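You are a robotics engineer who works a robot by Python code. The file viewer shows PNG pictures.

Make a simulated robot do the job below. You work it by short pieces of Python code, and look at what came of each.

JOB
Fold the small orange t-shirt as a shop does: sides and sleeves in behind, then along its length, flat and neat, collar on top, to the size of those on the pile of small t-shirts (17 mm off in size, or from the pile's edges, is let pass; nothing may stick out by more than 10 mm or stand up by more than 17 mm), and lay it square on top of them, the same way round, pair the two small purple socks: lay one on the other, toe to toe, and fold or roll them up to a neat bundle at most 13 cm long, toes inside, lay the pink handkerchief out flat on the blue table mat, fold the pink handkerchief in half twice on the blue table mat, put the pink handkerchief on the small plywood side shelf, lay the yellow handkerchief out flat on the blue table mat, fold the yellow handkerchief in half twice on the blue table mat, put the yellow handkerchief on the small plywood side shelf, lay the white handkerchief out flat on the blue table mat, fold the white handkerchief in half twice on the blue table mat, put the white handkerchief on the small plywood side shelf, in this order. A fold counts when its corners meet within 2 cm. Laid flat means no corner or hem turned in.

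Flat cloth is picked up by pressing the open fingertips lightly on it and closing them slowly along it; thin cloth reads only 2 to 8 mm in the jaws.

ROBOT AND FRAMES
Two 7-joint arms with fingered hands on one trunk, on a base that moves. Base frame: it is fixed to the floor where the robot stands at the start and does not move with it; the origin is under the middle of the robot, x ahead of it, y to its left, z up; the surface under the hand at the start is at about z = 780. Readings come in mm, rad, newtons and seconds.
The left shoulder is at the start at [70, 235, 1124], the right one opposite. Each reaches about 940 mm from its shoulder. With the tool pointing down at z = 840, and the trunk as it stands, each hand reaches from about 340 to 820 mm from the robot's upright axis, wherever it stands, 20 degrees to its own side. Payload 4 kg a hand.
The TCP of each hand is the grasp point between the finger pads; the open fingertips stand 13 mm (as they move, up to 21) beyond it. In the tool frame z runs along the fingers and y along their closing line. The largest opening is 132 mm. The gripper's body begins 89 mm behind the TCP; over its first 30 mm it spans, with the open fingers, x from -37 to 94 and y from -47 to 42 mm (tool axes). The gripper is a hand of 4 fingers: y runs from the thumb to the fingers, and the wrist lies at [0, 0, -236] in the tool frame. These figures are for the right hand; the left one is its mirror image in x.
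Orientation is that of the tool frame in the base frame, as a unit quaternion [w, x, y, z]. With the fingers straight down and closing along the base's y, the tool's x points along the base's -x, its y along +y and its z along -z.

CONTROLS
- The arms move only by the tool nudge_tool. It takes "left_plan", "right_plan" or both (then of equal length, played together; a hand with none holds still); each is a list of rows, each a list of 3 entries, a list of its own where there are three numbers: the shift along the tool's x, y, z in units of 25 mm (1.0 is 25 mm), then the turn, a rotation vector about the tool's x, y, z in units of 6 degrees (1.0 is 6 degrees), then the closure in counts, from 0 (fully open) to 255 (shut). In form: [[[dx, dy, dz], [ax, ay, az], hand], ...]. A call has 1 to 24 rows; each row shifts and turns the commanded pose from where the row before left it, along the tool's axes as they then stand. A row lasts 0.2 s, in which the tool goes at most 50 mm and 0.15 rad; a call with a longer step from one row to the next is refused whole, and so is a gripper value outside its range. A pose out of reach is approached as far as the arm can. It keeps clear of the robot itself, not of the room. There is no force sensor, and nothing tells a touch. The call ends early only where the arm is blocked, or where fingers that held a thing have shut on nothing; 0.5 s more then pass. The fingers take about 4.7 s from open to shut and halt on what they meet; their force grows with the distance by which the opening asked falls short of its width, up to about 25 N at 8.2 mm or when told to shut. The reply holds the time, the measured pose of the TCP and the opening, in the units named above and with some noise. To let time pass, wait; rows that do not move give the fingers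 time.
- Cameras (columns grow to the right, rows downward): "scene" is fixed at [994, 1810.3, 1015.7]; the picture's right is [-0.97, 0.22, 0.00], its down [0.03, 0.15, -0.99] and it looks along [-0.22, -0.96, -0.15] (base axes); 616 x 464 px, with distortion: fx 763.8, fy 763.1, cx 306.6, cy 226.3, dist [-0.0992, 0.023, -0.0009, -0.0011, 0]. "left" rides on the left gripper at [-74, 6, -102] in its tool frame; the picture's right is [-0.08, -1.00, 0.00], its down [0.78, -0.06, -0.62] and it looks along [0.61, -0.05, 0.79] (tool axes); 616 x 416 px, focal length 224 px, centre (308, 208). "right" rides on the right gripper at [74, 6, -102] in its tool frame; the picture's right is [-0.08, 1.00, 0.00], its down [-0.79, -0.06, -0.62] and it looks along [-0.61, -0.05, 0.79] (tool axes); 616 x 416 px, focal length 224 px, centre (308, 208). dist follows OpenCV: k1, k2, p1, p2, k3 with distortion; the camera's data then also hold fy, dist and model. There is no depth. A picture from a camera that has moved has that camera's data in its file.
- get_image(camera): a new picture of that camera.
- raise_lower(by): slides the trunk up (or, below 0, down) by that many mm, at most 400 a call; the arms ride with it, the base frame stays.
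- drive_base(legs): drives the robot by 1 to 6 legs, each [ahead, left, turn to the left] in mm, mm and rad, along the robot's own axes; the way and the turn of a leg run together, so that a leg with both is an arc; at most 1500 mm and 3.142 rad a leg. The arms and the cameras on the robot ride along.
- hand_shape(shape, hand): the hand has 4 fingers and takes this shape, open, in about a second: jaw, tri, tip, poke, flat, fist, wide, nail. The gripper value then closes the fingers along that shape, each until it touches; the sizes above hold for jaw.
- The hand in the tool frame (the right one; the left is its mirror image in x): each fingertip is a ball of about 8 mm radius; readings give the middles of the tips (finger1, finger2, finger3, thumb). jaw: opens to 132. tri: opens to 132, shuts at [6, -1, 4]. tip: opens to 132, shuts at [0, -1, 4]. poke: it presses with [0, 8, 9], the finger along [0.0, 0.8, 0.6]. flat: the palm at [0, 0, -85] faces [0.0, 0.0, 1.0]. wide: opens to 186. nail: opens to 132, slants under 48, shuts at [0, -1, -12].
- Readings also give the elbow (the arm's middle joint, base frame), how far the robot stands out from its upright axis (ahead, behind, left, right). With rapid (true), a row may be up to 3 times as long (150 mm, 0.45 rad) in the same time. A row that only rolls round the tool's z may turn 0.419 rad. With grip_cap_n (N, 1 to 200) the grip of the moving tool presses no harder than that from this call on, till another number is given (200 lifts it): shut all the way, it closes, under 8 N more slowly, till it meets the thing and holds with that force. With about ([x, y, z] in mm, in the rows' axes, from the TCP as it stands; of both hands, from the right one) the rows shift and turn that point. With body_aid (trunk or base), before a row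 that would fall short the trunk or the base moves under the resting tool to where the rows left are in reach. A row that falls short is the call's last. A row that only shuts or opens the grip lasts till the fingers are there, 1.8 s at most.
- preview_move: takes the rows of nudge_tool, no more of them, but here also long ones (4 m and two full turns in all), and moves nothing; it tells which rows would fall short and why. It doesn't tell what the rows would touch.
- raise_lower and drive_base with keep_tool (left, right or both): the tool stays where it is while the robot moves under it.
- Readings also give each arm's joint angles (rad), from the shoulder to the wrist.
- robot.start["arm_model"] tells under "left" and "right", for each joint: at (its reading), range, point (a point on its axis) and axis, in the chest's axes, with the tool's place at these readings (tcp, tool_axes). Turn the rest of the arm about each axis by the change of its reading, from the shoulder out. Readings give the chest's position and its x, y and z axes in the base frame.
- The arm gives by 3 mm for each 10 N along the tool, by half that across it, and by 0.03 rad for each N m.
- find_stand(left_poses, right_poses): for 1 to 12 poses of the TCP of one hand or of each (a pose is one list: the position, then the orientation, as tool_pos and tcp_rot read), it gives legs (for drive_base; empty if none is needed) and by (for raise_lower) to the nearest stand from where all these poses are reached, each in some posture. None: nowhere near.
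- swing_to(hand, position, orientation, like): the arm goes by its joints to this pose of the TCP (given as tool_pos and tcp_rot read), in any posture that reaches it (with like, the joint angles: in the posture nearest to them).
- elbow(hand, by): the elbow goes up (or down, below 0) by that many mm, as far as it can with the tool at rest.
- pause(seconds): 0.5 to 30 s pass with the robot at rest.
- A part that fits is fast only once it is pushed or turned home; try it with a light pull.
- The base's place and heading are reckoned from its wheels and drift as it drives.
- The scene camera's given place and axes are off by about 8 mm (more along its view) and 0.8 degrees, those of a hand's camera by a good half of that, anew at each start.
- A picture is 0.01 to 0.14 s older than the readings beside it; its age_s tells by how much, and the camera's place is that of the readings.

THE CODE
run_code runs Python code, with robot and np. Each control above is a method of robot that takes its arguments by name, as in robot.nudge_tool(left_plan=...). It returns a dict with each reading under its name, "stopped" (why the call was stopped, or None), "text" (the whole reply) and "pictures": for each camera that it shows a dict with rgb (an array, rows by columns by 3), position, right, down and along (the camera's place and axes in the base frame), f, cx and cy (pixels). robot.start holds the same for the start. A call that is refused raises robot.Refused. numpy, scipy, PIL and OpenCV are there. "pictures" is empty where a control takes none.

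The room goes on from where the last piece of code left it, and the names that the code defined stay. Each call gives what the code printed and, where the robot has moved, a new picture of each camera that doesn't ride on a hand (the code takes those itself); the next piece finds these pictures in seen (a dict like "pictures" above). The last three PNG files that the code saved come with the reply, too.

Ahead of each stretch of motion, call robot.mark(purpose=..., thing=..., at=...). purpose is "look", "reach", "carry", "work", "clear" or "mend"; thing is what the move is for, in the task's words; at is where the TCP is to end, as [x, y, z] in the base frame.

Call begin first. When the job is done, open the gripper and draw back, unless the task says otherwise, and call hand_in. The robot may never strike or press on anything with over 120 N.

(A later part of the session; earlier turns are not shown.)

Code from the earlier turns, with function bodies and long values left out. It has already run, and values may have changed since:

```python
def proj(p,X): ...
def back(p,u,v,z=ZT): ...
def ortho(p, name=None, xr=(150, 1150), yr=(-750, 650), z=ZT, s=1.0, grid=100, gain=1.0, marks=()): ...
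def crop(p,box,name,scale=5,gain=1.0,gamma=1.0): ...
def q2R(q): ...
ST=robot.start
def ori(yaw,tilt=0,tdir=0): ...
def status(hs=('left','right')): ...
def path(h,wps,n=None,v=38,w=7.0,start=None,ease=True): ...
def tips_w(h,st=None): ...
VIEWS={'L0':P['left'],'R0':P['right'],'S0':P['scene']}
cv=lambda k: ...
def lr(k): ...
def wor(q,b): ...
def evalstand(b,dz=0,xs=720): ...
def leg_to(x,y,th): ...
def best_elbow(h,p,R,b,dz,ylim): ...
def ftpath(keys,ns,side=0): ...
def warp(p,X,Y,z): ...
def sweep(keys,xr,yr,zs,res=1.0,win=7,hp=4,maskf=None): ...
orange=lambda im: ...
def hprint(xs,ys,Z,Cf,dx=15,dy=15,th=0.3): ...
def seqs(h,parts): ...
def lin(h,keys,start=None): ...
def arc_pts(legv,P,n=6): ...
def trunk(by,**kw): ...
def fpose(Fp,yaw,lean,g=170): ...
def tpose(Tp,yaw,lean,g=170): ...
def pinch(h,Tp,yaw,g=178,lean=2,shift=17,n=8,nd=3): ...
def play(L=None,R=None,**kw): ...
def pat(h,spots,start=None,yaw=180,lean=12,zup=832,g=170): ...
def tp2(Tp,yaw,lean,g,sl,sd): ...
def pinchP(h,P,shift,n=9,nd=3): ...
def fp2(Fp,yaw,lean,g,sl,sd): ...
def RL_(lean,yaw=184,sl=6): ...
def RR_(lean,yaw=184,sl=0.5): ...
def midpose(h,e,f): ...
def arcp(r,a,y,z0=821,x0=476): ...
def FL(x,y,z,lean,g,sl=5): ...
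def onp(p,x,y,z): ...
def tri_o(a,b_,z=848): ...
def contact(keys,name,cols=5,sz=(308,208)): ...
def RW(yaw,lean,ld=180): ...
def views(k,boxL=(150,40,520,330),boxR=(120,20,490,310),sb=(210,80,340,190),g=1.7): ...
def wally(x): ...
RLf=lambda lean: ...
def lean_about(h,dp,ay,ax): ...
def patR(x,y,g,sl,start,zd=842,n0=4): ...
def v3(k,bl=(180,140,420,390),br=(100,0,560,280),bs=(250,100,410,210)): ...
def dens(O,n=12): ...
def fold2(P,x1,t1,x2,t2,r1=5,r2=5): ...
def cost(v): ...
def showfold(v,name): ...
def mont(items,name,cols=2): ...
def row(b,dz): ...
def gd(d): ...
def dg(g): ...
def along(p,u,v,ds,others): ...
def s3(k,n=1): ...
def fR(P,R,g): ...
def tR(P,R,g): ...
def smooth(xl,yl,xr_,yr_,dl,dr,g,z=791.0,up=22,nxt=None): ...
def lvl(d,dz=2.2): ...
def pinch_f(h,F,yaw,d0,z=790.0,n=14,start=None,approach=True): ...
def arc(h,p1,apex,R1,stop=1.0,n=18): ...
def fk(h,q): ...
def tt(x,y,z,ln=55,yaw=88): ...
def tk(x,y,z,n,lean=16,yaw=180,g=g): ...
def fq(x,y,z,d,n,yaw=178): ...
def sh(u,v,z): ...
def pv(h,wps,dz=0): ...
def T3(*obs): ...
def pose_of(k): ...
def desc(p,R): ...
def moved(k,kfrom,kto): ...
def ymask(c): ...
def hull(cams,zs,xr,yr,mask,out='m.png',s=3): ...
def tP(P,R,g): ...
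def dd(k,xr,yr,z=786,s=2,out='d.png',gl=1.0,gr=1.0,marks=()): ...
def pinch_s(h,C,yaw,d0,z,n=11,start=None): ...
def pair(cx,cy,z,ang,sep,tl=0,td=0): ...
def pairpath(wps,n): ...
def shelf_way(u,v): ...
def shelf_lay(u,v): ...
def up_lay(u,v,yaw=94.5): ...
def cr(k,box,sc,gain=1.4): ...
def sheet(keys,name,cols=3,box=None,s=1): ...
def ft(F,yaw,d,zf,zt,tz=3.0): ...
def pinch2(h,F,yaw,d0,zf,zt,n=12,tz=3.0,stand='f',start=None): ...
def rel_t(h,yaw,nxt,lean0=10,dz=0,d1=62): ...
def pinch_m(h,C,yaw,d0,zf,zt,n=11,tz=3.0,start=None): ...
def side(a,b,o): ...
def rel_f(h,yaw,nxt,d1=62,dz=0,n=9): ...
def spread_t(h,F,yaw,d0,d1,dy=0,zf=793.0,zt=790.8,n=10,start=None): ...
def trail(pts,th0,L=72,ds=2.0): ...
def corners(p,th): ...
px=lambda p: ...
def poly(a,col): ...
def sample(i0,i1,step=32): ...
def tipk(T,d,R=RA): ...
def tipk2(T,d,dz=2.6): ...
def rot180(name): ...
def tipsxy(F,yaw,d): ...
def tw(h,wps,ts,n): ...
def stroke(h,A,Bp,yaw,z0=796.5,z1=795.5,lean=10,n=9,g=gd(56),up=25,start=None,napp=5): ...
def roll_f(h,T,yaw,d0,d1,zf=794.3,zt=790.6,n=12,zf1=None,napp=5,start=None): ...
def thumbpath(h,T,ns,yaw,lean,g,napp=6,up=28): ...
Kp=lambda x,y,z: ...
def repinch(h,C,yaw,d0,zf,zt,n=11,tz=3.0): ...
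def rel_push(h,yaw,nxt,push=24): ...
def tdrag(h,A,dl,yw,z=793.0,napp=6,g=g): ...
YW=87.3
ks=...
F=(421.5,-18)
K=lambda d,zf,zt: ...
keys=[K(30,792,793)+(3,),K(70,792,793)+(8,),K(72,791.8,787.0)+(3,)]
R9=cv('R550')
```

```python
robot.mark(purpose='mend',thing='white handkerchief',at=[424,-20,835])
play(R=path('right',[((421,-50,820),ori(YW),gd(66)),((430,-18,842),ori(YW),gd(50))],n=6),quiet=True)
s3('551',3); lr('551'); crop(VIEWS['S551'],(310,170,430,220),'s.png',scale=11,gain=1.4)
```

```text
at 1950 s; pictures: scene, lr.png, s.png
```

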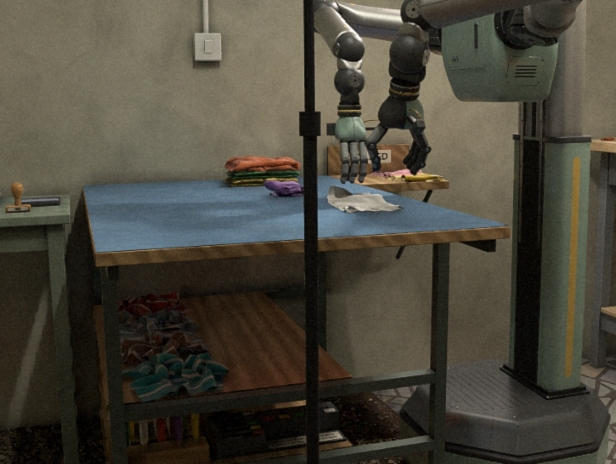

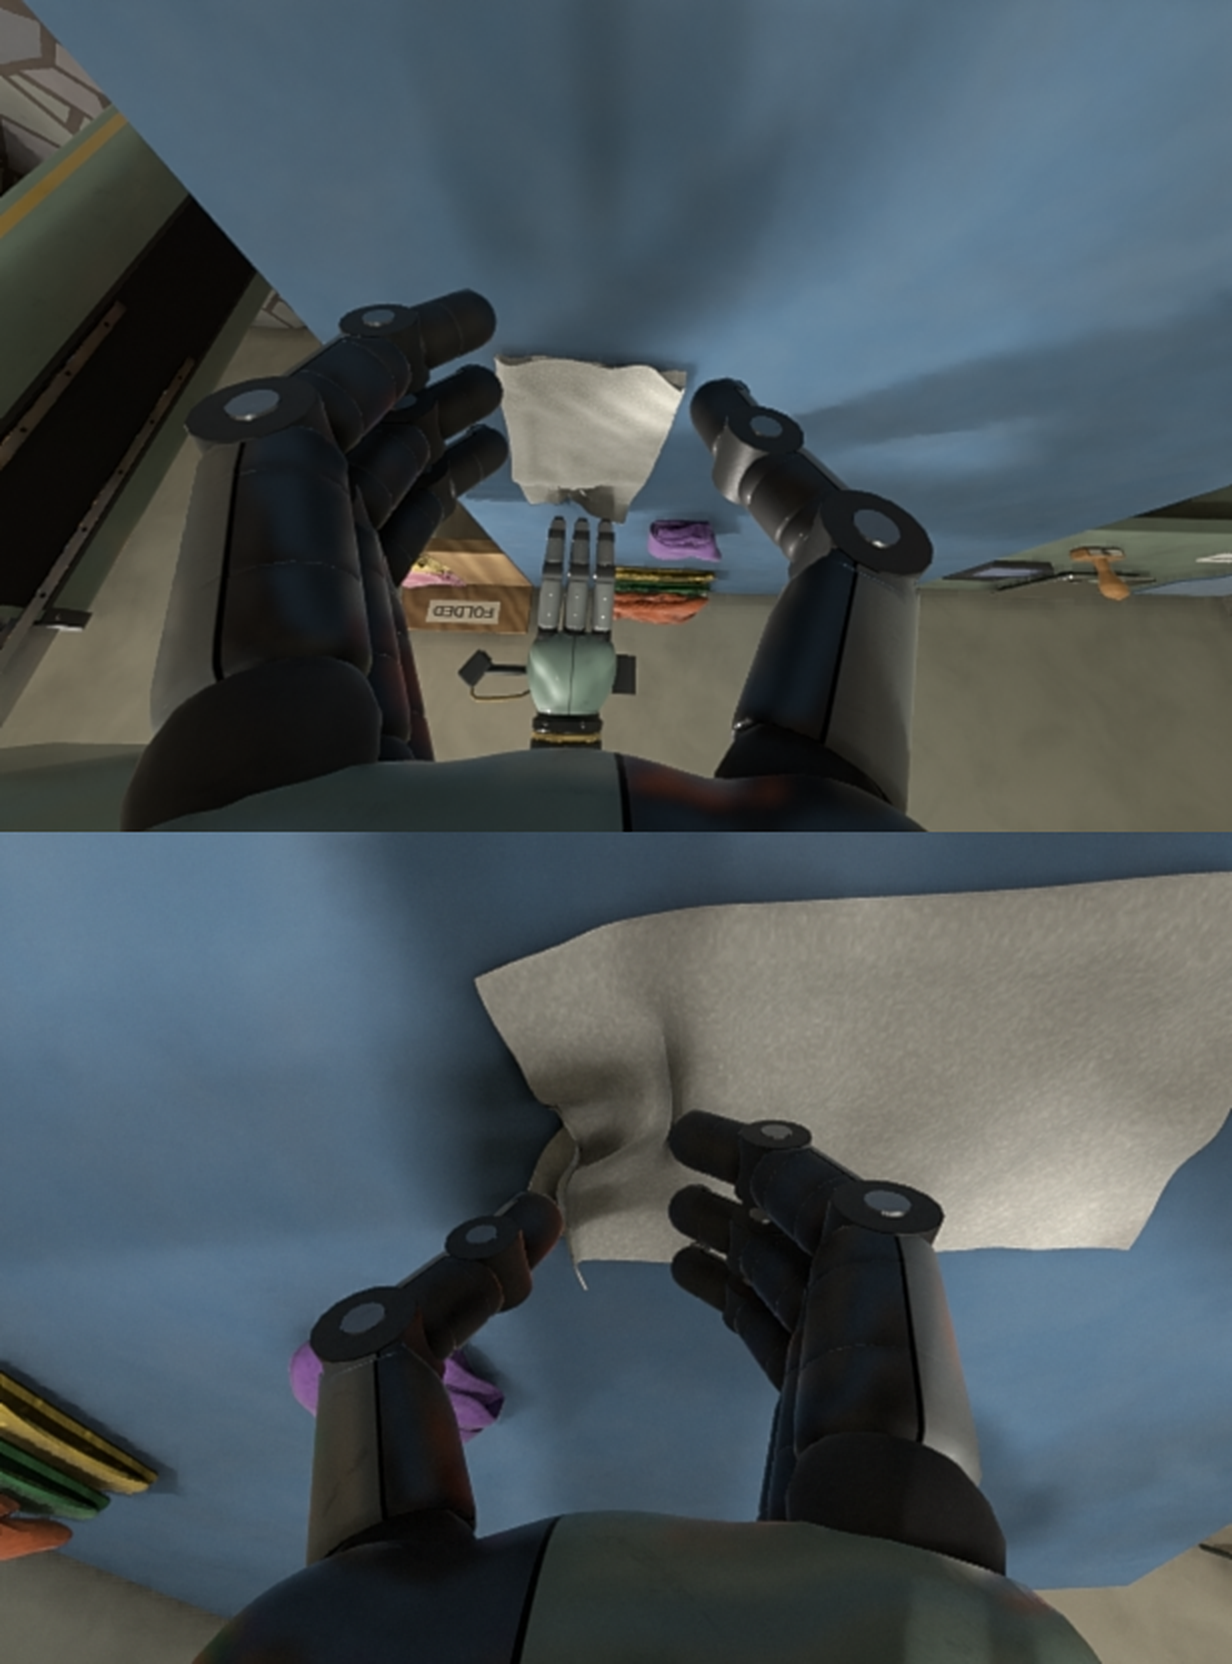

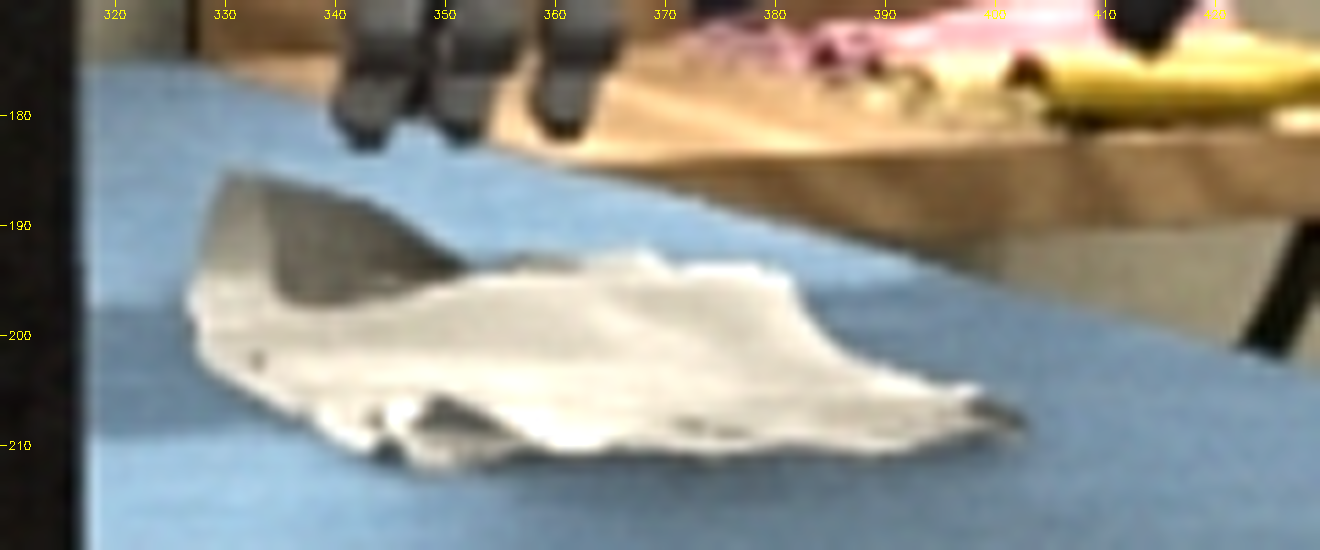

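```python
ortho(cv('R551'),'a.png',z=790,xr=(340,520),yr=(-90,60),s=6,grid=20,gain=2.0)
ortho(cv('R550'),'b.png',z=790,xr=(340,520),yr=(-90,60),s=6,grid=20,gain=2.2); side('a.png','b.png','o.png')
```

```text
at 1950 s; pictures: o.png
```

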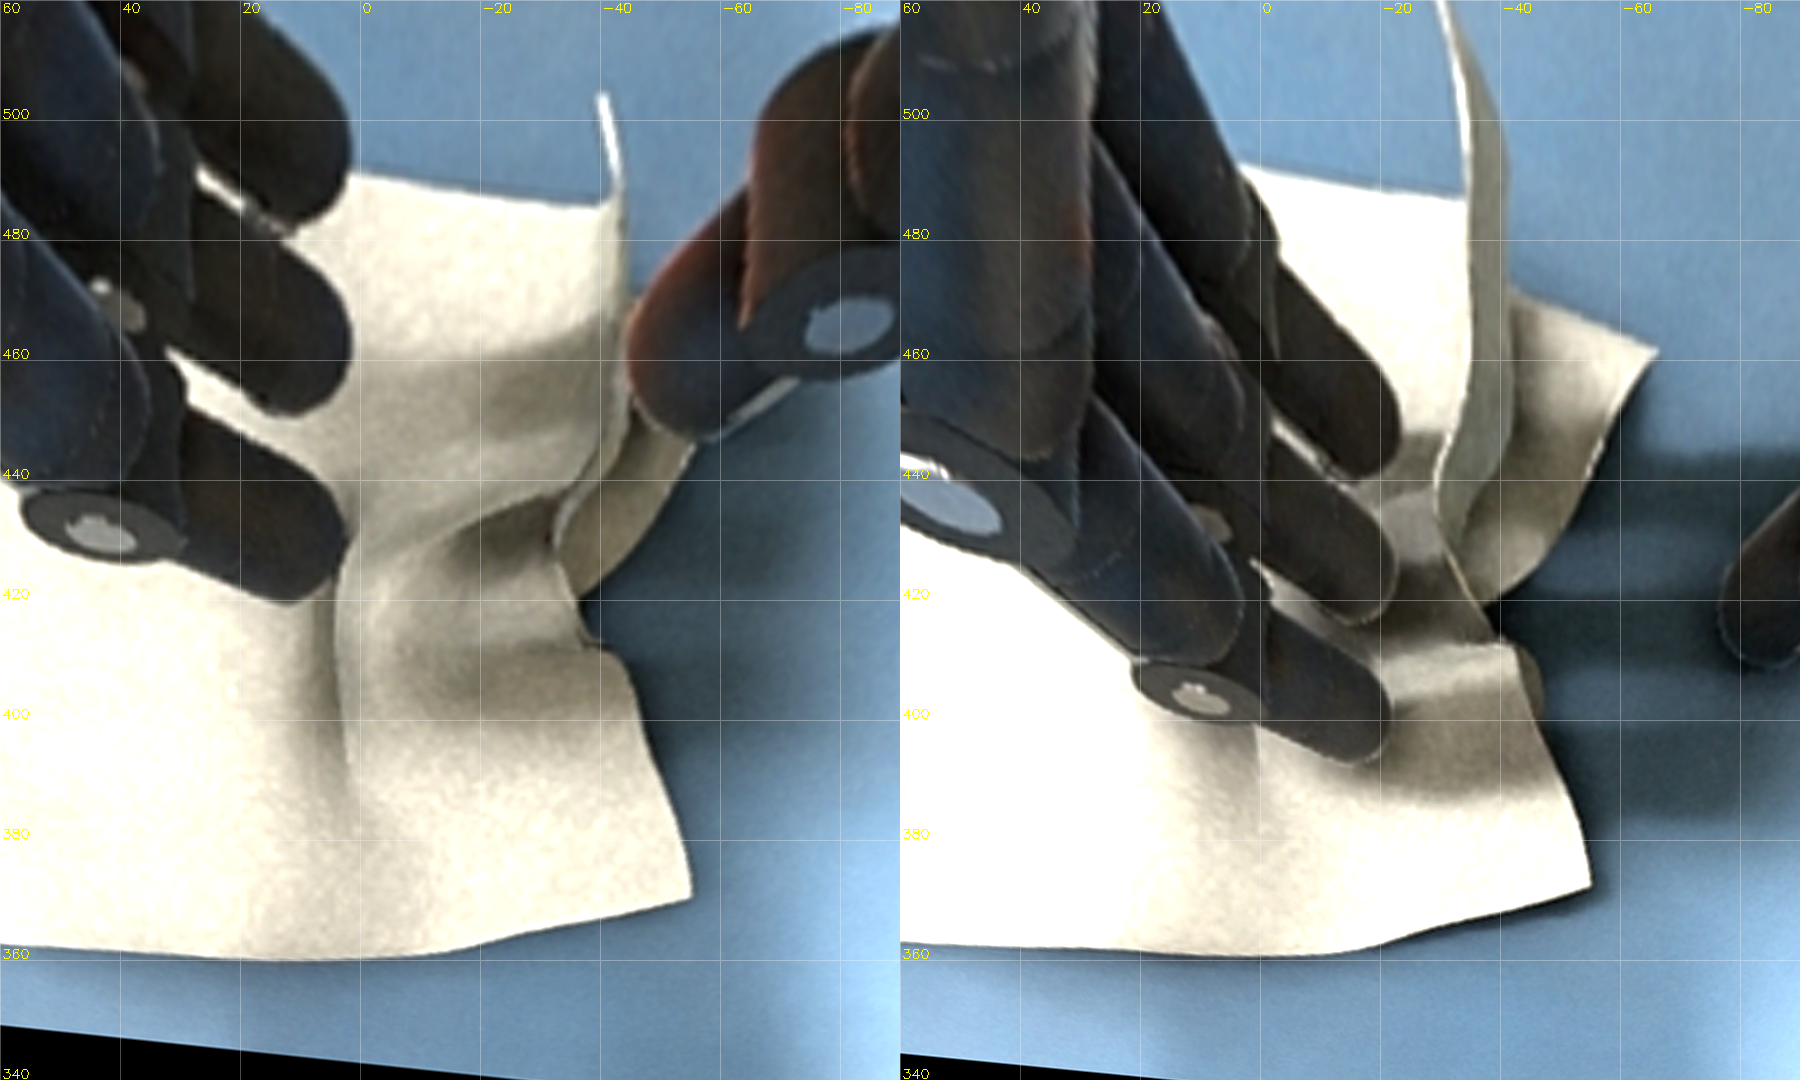

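```python
robot.mark(purpose='mend',thing='white handkerchief',at=[418,-54,796])
def two(Tp,Fp,zf,zt,tz=3.4):
    Tp=np.array(Tp,float);Fp=np.array(Fp,float); v=Fp-Tp; return ft(Fp,np.degrees(np.arctan2(v[1],v[0]))%360,np.linalg.norm(v),zf,zt,tz)
T0,F0=(456,-55),(381,-36); T1,F1=(474,-64),(366,-43)
a=two(T0,F0,830,830); sr=path('right',[((424,-35,850),ori(130),gd(66)),a],n=13)
keys=[two(T0,F0,800,799.5)+(2,),two(T0,F0,790.6,790.2)+(2,)]
for i in range(1,9):
    f=i/8; keys.append(two(np.add(T0,np.subtract(T1,T0)*f),np.add(F0,np.subtract(F1,F0)*f),790.6,790.2)+(1,))
keys.append(keys[-1][:3]+(1,))
play(R=sr+lin('right',keys,start=a),quiet=True); print(tips_w('right'))
s3('552',3); lr('552')
```

```text
[[364.1 -64.1 790.6]
 [365.7 -41.4 791.5]
 [371.8 -19.2 792.1]
 [474.6 -61.8 791.9]]
at 1957 s; pictures: scene, lr.png
```

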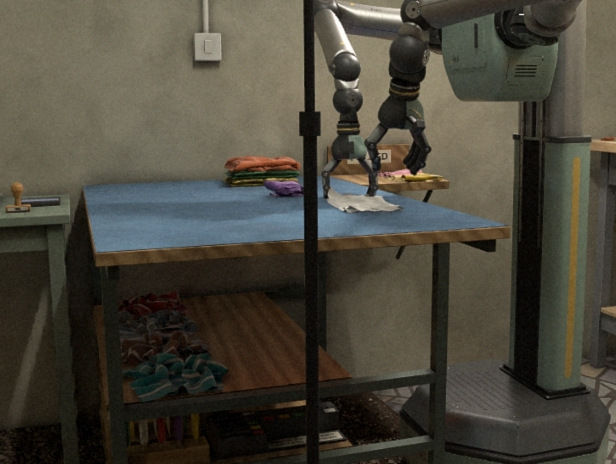

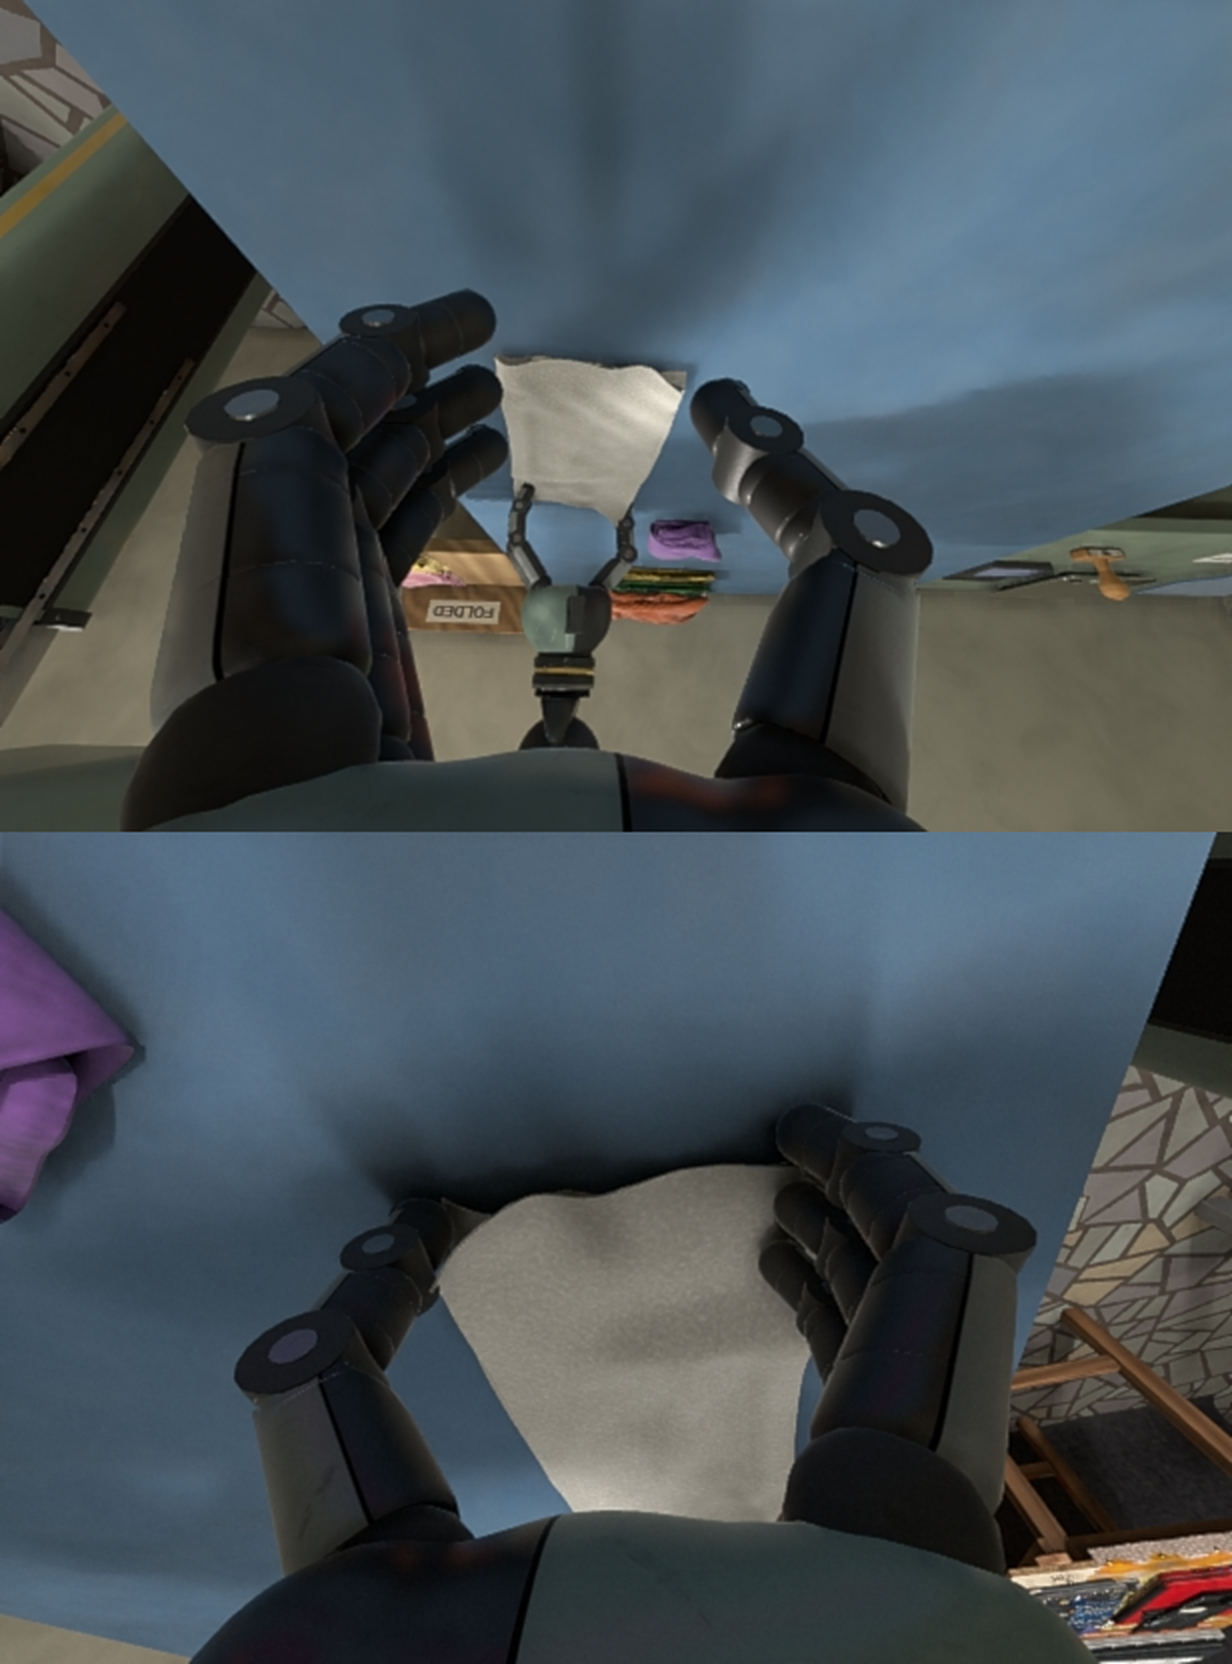

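```python
robot.mark(purpose='reach',thing='white handkerchief',at=[420,-50,840])
a=two((476,-74),(366,-46),812,812)
sr=lin('right',[a+(3,)])+path('right',[((420,-58,845),ori(150),gd(95)),((420,-50,845),ori(YW),gd(70))],n=13,start=a)
play(R=sr,quiet=True)
s3('553',3); lr('553'); ortho(cv('R553'),'a.png',z=790,xr=(340,520),yr=(-110,60),s=5,grid=20,gain=1.8); crop(VIEWS['S553'],(310,170,430,220),'s.png',scale=11,gain=1.4)
```

```text
at 1961 s; pictures: scene, lr.png, a.png, s.png
```

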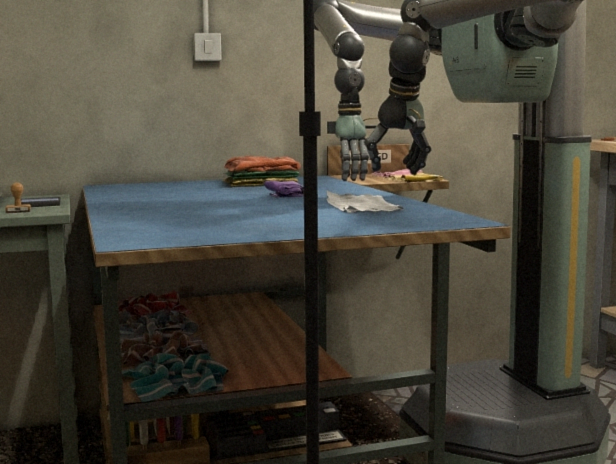

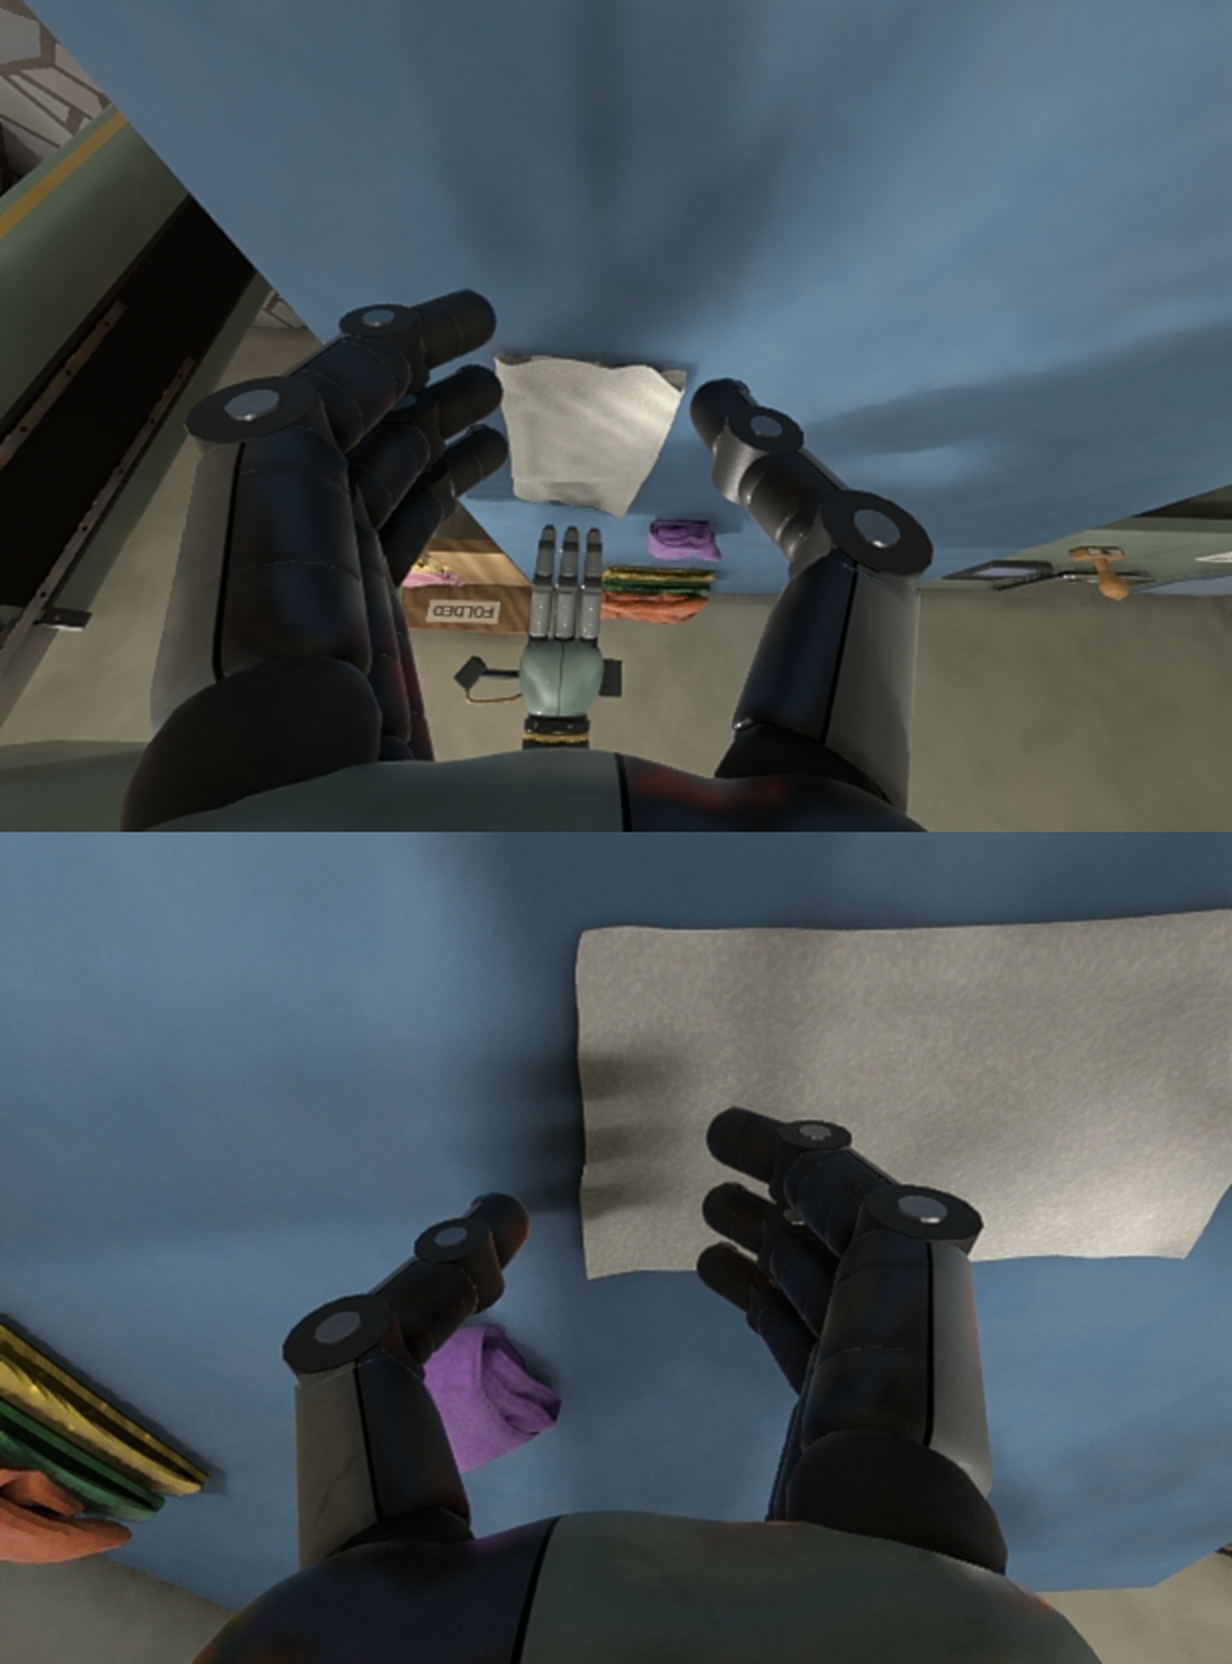

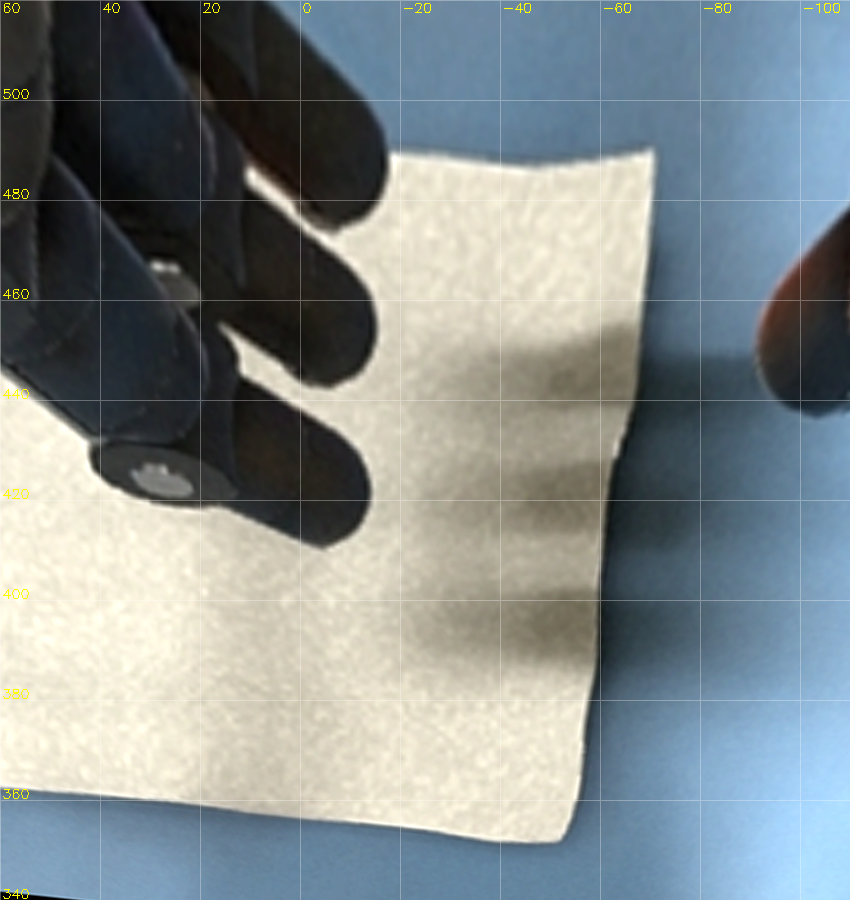

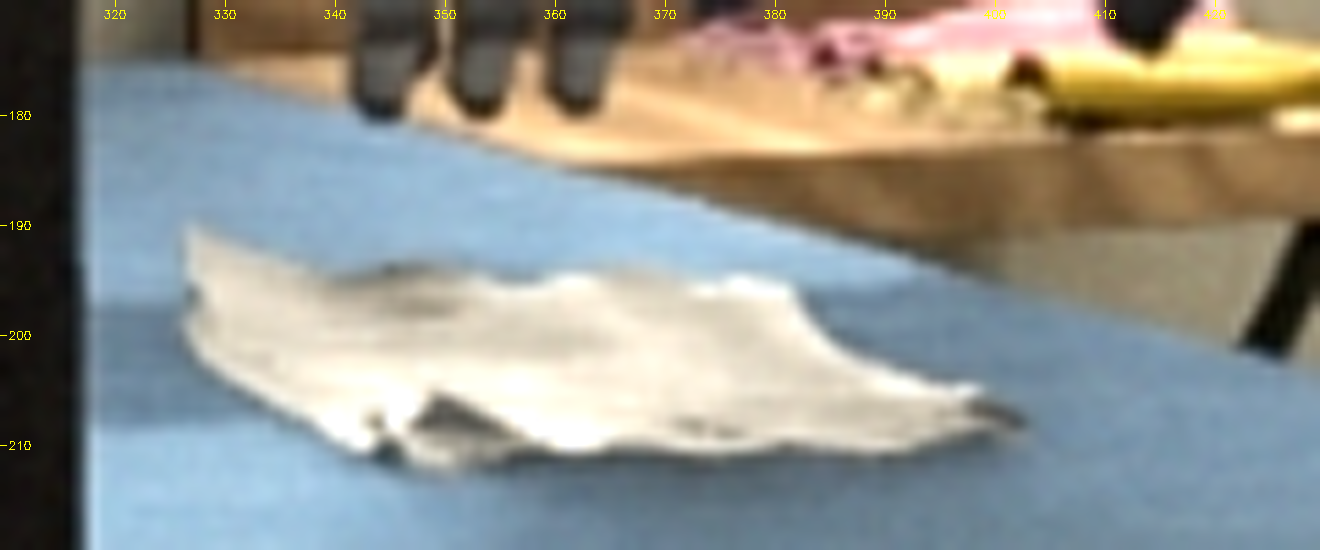

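```python
robot.mark(purpose='work',thing='white handkerchief',at=[421,-23,795])
F=(421.5,-14); K=lambda d,up=0: ft(F,YW,d,789.2+up,789.9+up,3.4)
keys=[K(66,22)+(2,),K(66,7)+(2,),K(66)+(2,),K(66)+(1,)]+[K(66+(38-66)*i/7)+(1,) for i in range(1,8)]
play(R=lin('right',keys),quiet=True,grip_cap_n=12); print(tips_w('right'))
s3('554',2); crop(VIEWS['R554'],(200,70,400,295),'a.png',scale=5,gain=2.4)
```

```text
[[398.7 -16.6 791.7]
 [423.  -17.5 791.9]
 [445.6 -18.4 792.4]
 [420.2 -42.2 794.2]]
at 1964 s; pictures: scene, a.png
```

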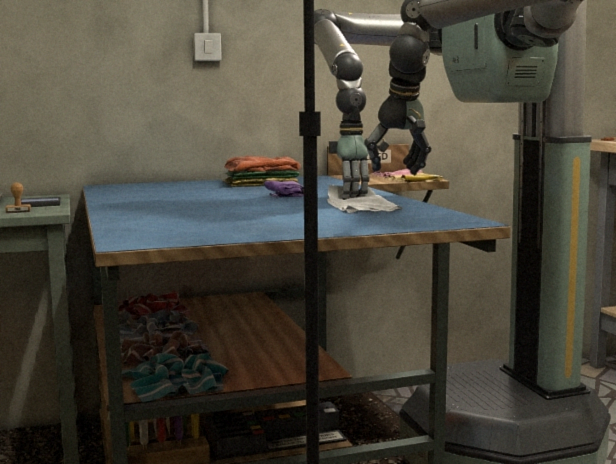

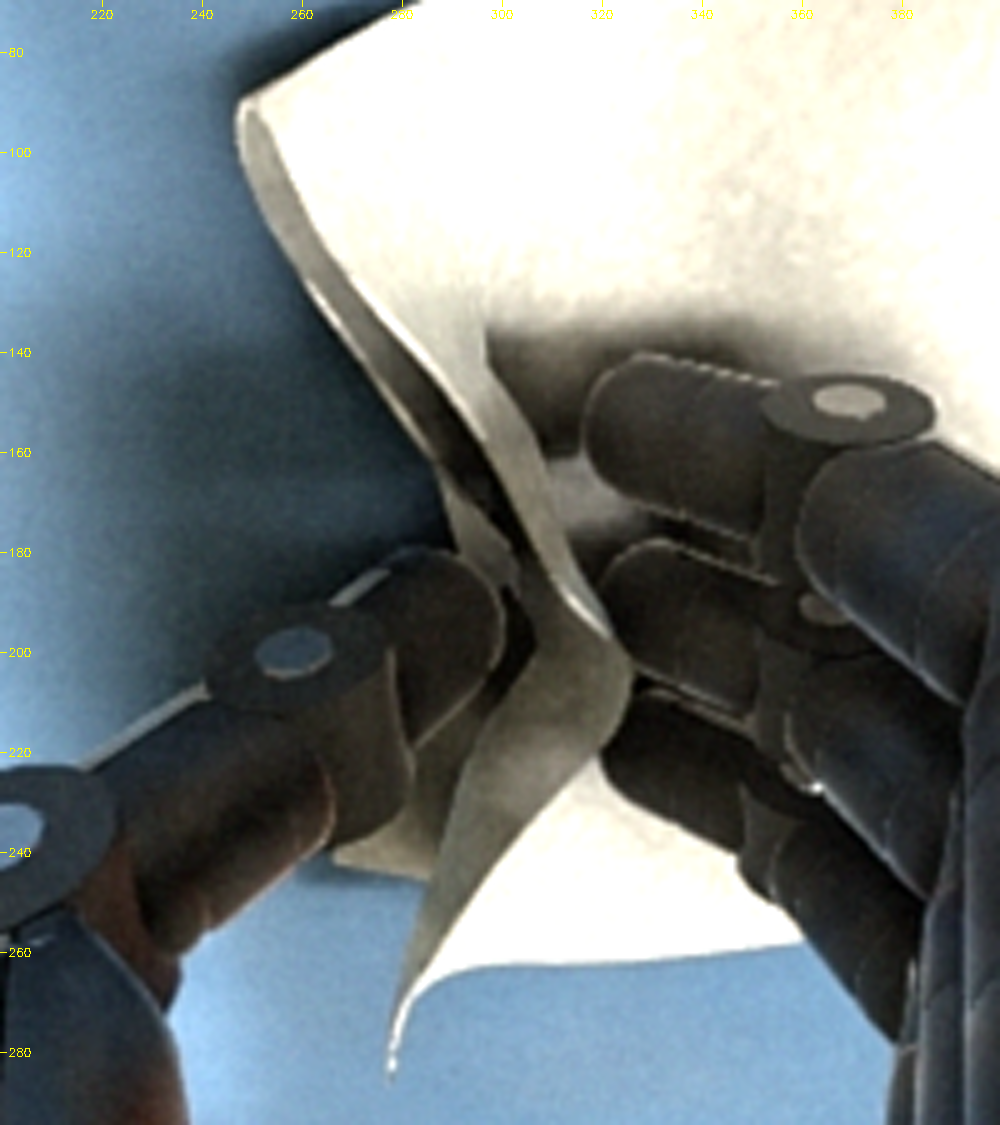

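```python
s3('554',4)
R9=cv('R554');L9=cv('L554');S9=cv('S554')
crop(VIEWS['L554'],(245,225,330,275),'b.png',scale=14,gain=1.4); crop(VIEWS['S554'],(318,175,398,215),'c.png',scale=15,gain=1.5)
for p in [(248,91),(262,127),(276,148),(287,163),(292,178),(303,186),(266,240),(297,158),(322,198)]:
    print(p,[ (back(R9,*p,z).round().astype(int).tolist(),proj(L9,back(R9,*p,z)).round().astype(int).tolist()) for z in (786,800,812)])
crop(VIEWS['R554'],(255,135,335,255),'a.png',scale=9,gain=3.5)
```

```text
(248, 91) [([365, -54, 786], [264, 247]), ([362, -50, 800], [262, 252]), ([360, -48, 812], [260, 257])]
(262, 127) [([382, -51, 786], [271, 247]), ([378, -48, 800], [268, 252]), ([374, -46, 812], [266, 257])]
(276, 148) [([394, -46, 786], [276, 246]), ([388, -44, 800], [273, 252]), ([383, -42, 812], [270, 257])]
(287, 163) [([404, -42, 786], [280, 246]), ([397, -40, 800], [277, 251]), ([391, -38, 812], [273, 256])]
(292, 178) [([414, -40, 786], [285, 246]), ([406, -39, 800], [281, 251]), ([399, -37, 812], [277, 256])]
(303, 186) [([420, -34, 786], [288, 245]), ([412, -33, 800], [283, 251]), ([404, -33, 812], [279, 256])]
(266, 240) [([465, -67, 786], [307, 251]), ([450, -63, 800], [300, 256]), ([438, -58, 812], [295, 260])]
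(297, 158) [([401, -35, 786], [279, 245]), ([395, -34, 800], [276, 251]), ([389, -33, 812], [272, 256])]
(322, 198) [([431, -23, 786], [293, 244]), ([421, -24, 800], [287, 250]), ([412, -24, 812], [283, 255])]
at 1964 s; pictures: b.png, c.png, a.png
```

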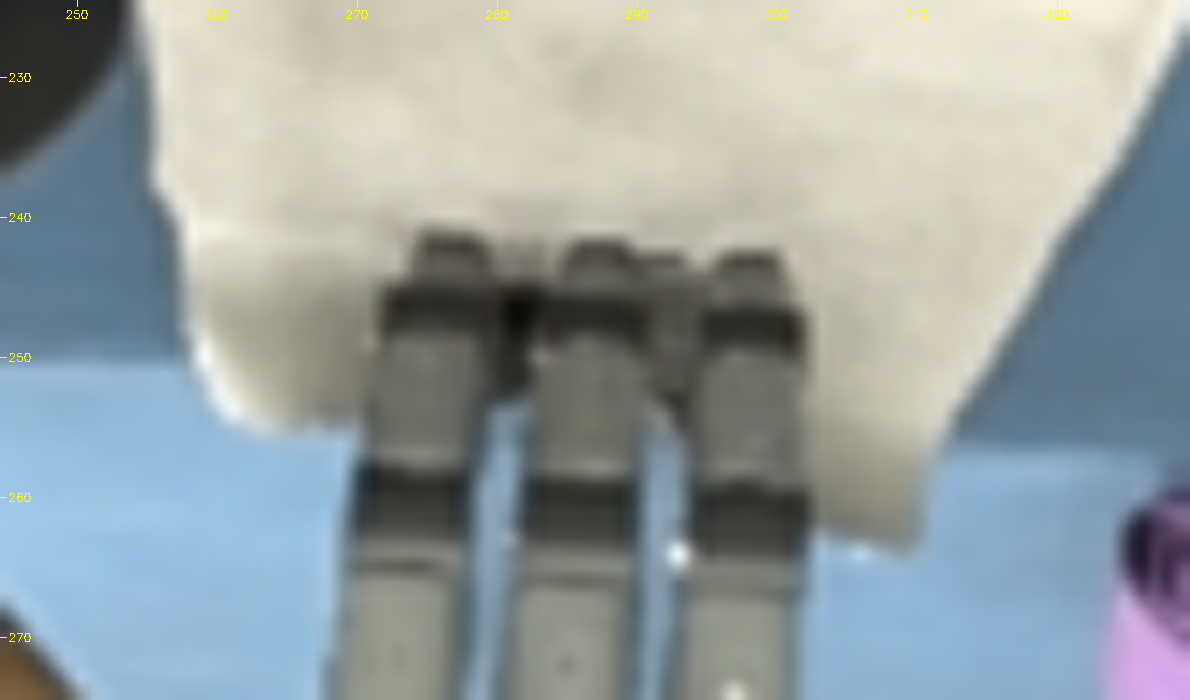

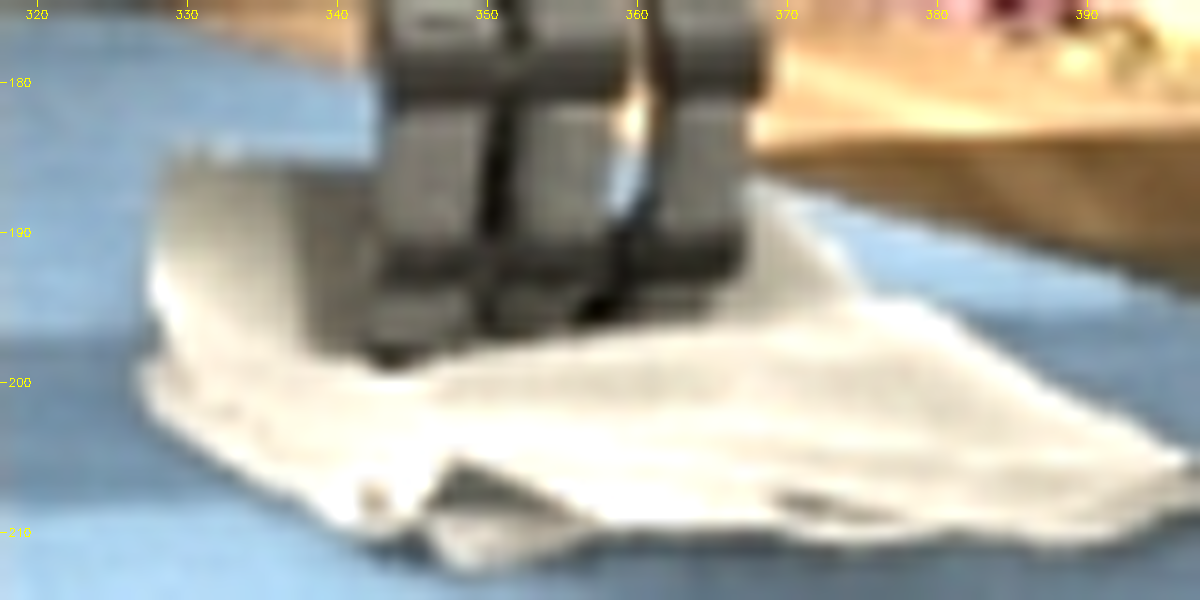

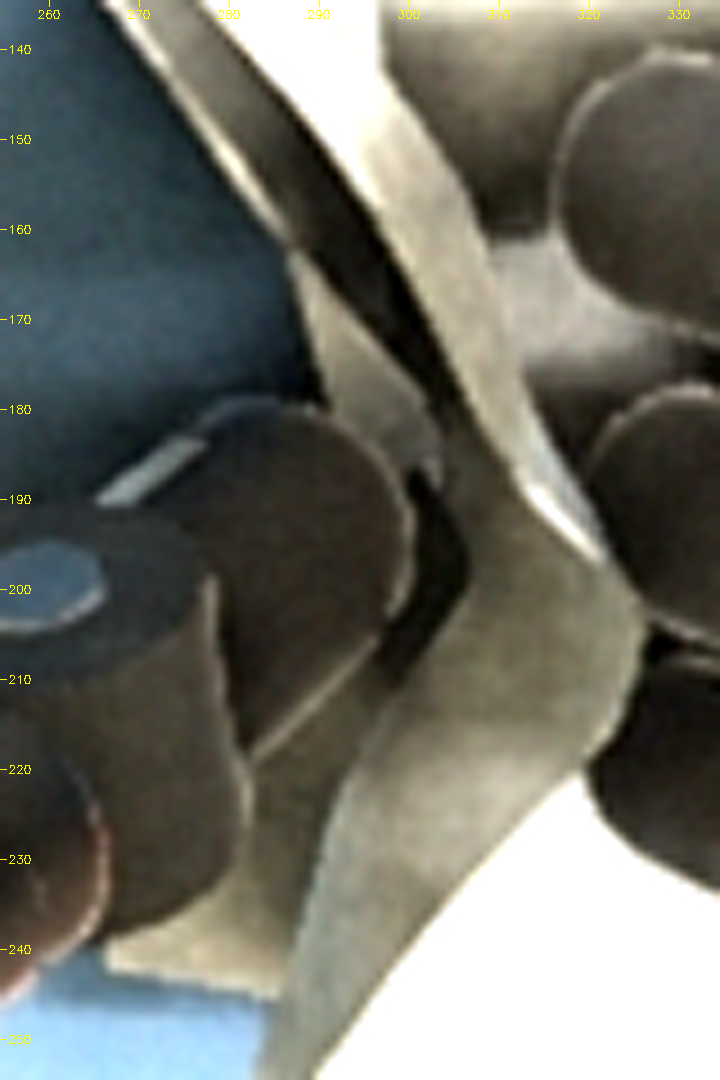

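```python
robot.mark(purpose='mend',thing='white handkerchief',at=[420,-40,796])
K2=lambda d,zf,zt,F=F: ft(F,YW,d,zf,zt,3.4)
keys=[K2(36,790,795)+(2,),K2(47,790.5,795)+(3,),K2(47,790.5,795)+(1,)]
play(R=lin('right',keys),quiet=True); print(tips_w('right'))
s3('555',3); crop(VIEWS['R555'],(200,70,400,295),'a.png',scale=5,gain=2.4); crop(VIEWS['L555'],(245,225,330,275),'b.png',scale=14,gain=1.4)
```

```text
[[398.3  -9.5 792.2]
 [422.9 -10.2 792.3]
 [445.8 -10.7 792.3]
 [421.  -57.4 797.4]]
at 1967 s; pictures: scene, a.png, b.png
```

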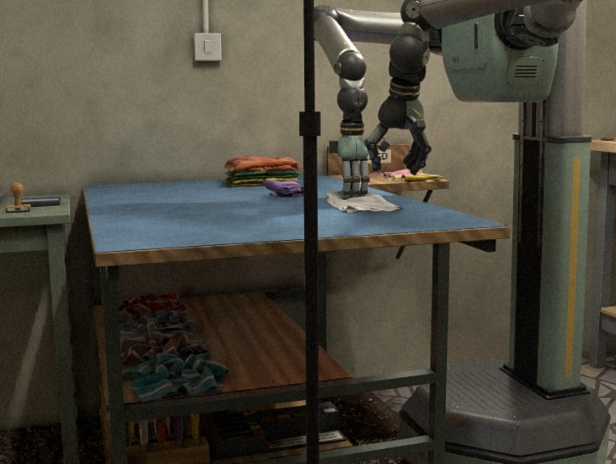

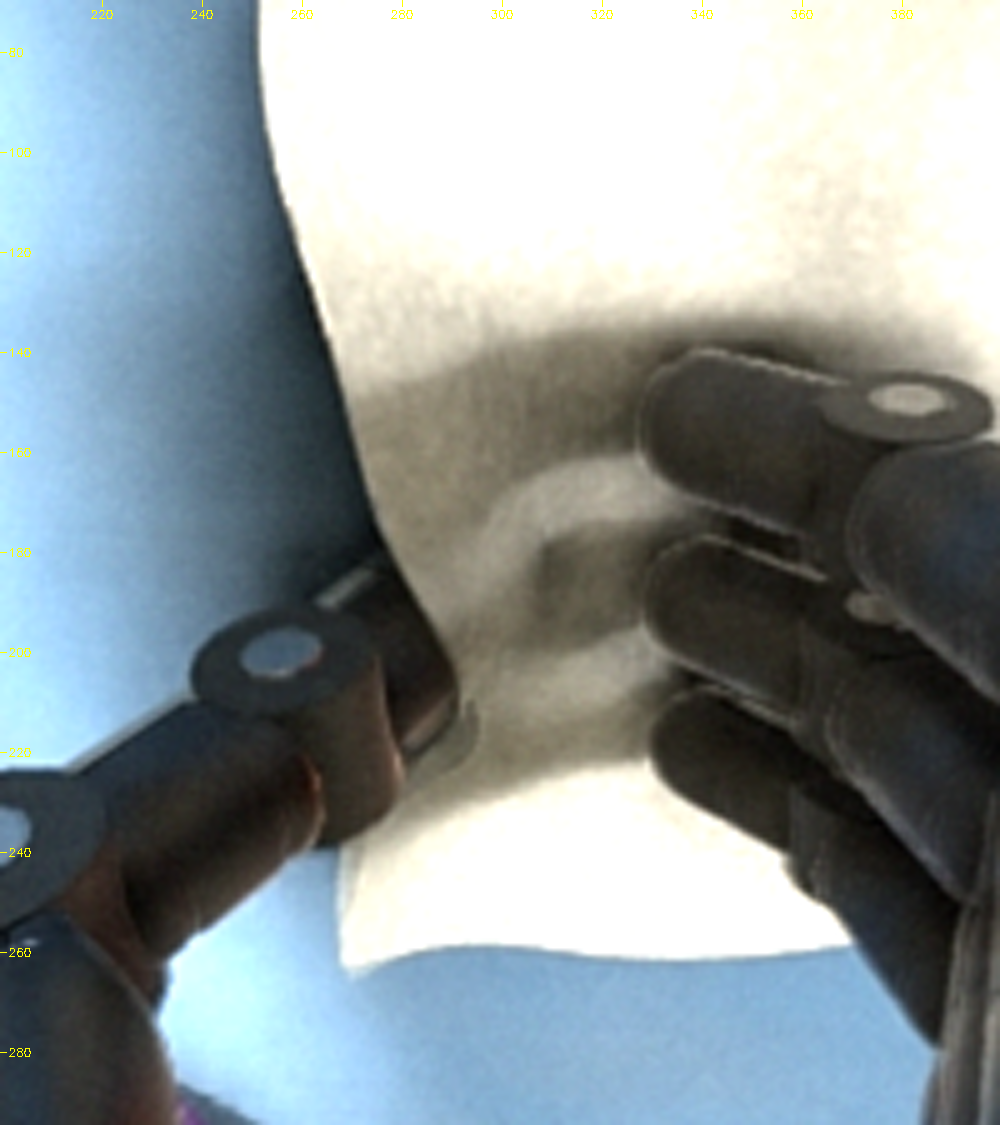

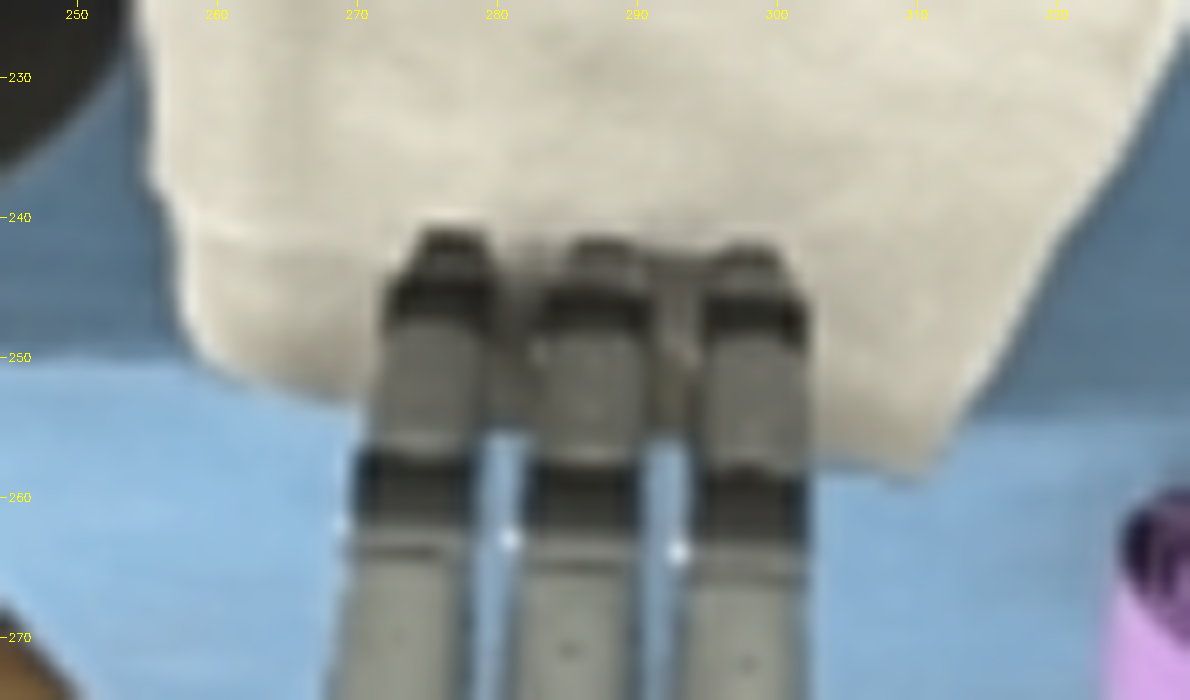

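```python
robot.mark(purpose='work',thing='white handkerchief',at=[422,-21,796])
F=(422,-12)
keys=[K2(47+(18-47)*i/8,790.5,793.5-1.5*min(i,2)/2,F)+(1,) for i in range(1,9)]
keys.append(keys[-1][:3]+(3,))
play(R=lin('right',keys),quiet=True,grip_cap_n=12); print(tips_w('right'),ST['right_width'])
s3('556',3); crop(VIEWS['R556'],(200,70,400,320),'a.png',scale=5,gain=2.4); crop(VIEWS['L556'],(245,225,330,275),'b.png',scale=14,gain=1.4)
```

```text
[[399.8 -13.  794.3]
 [423.5  -7.4 792.6]
 [446.  -13.9 793.8]
 [422.3 -23.  796.9]] 4.2
at 1971 s; pictures: scene, a.png, b.png
```

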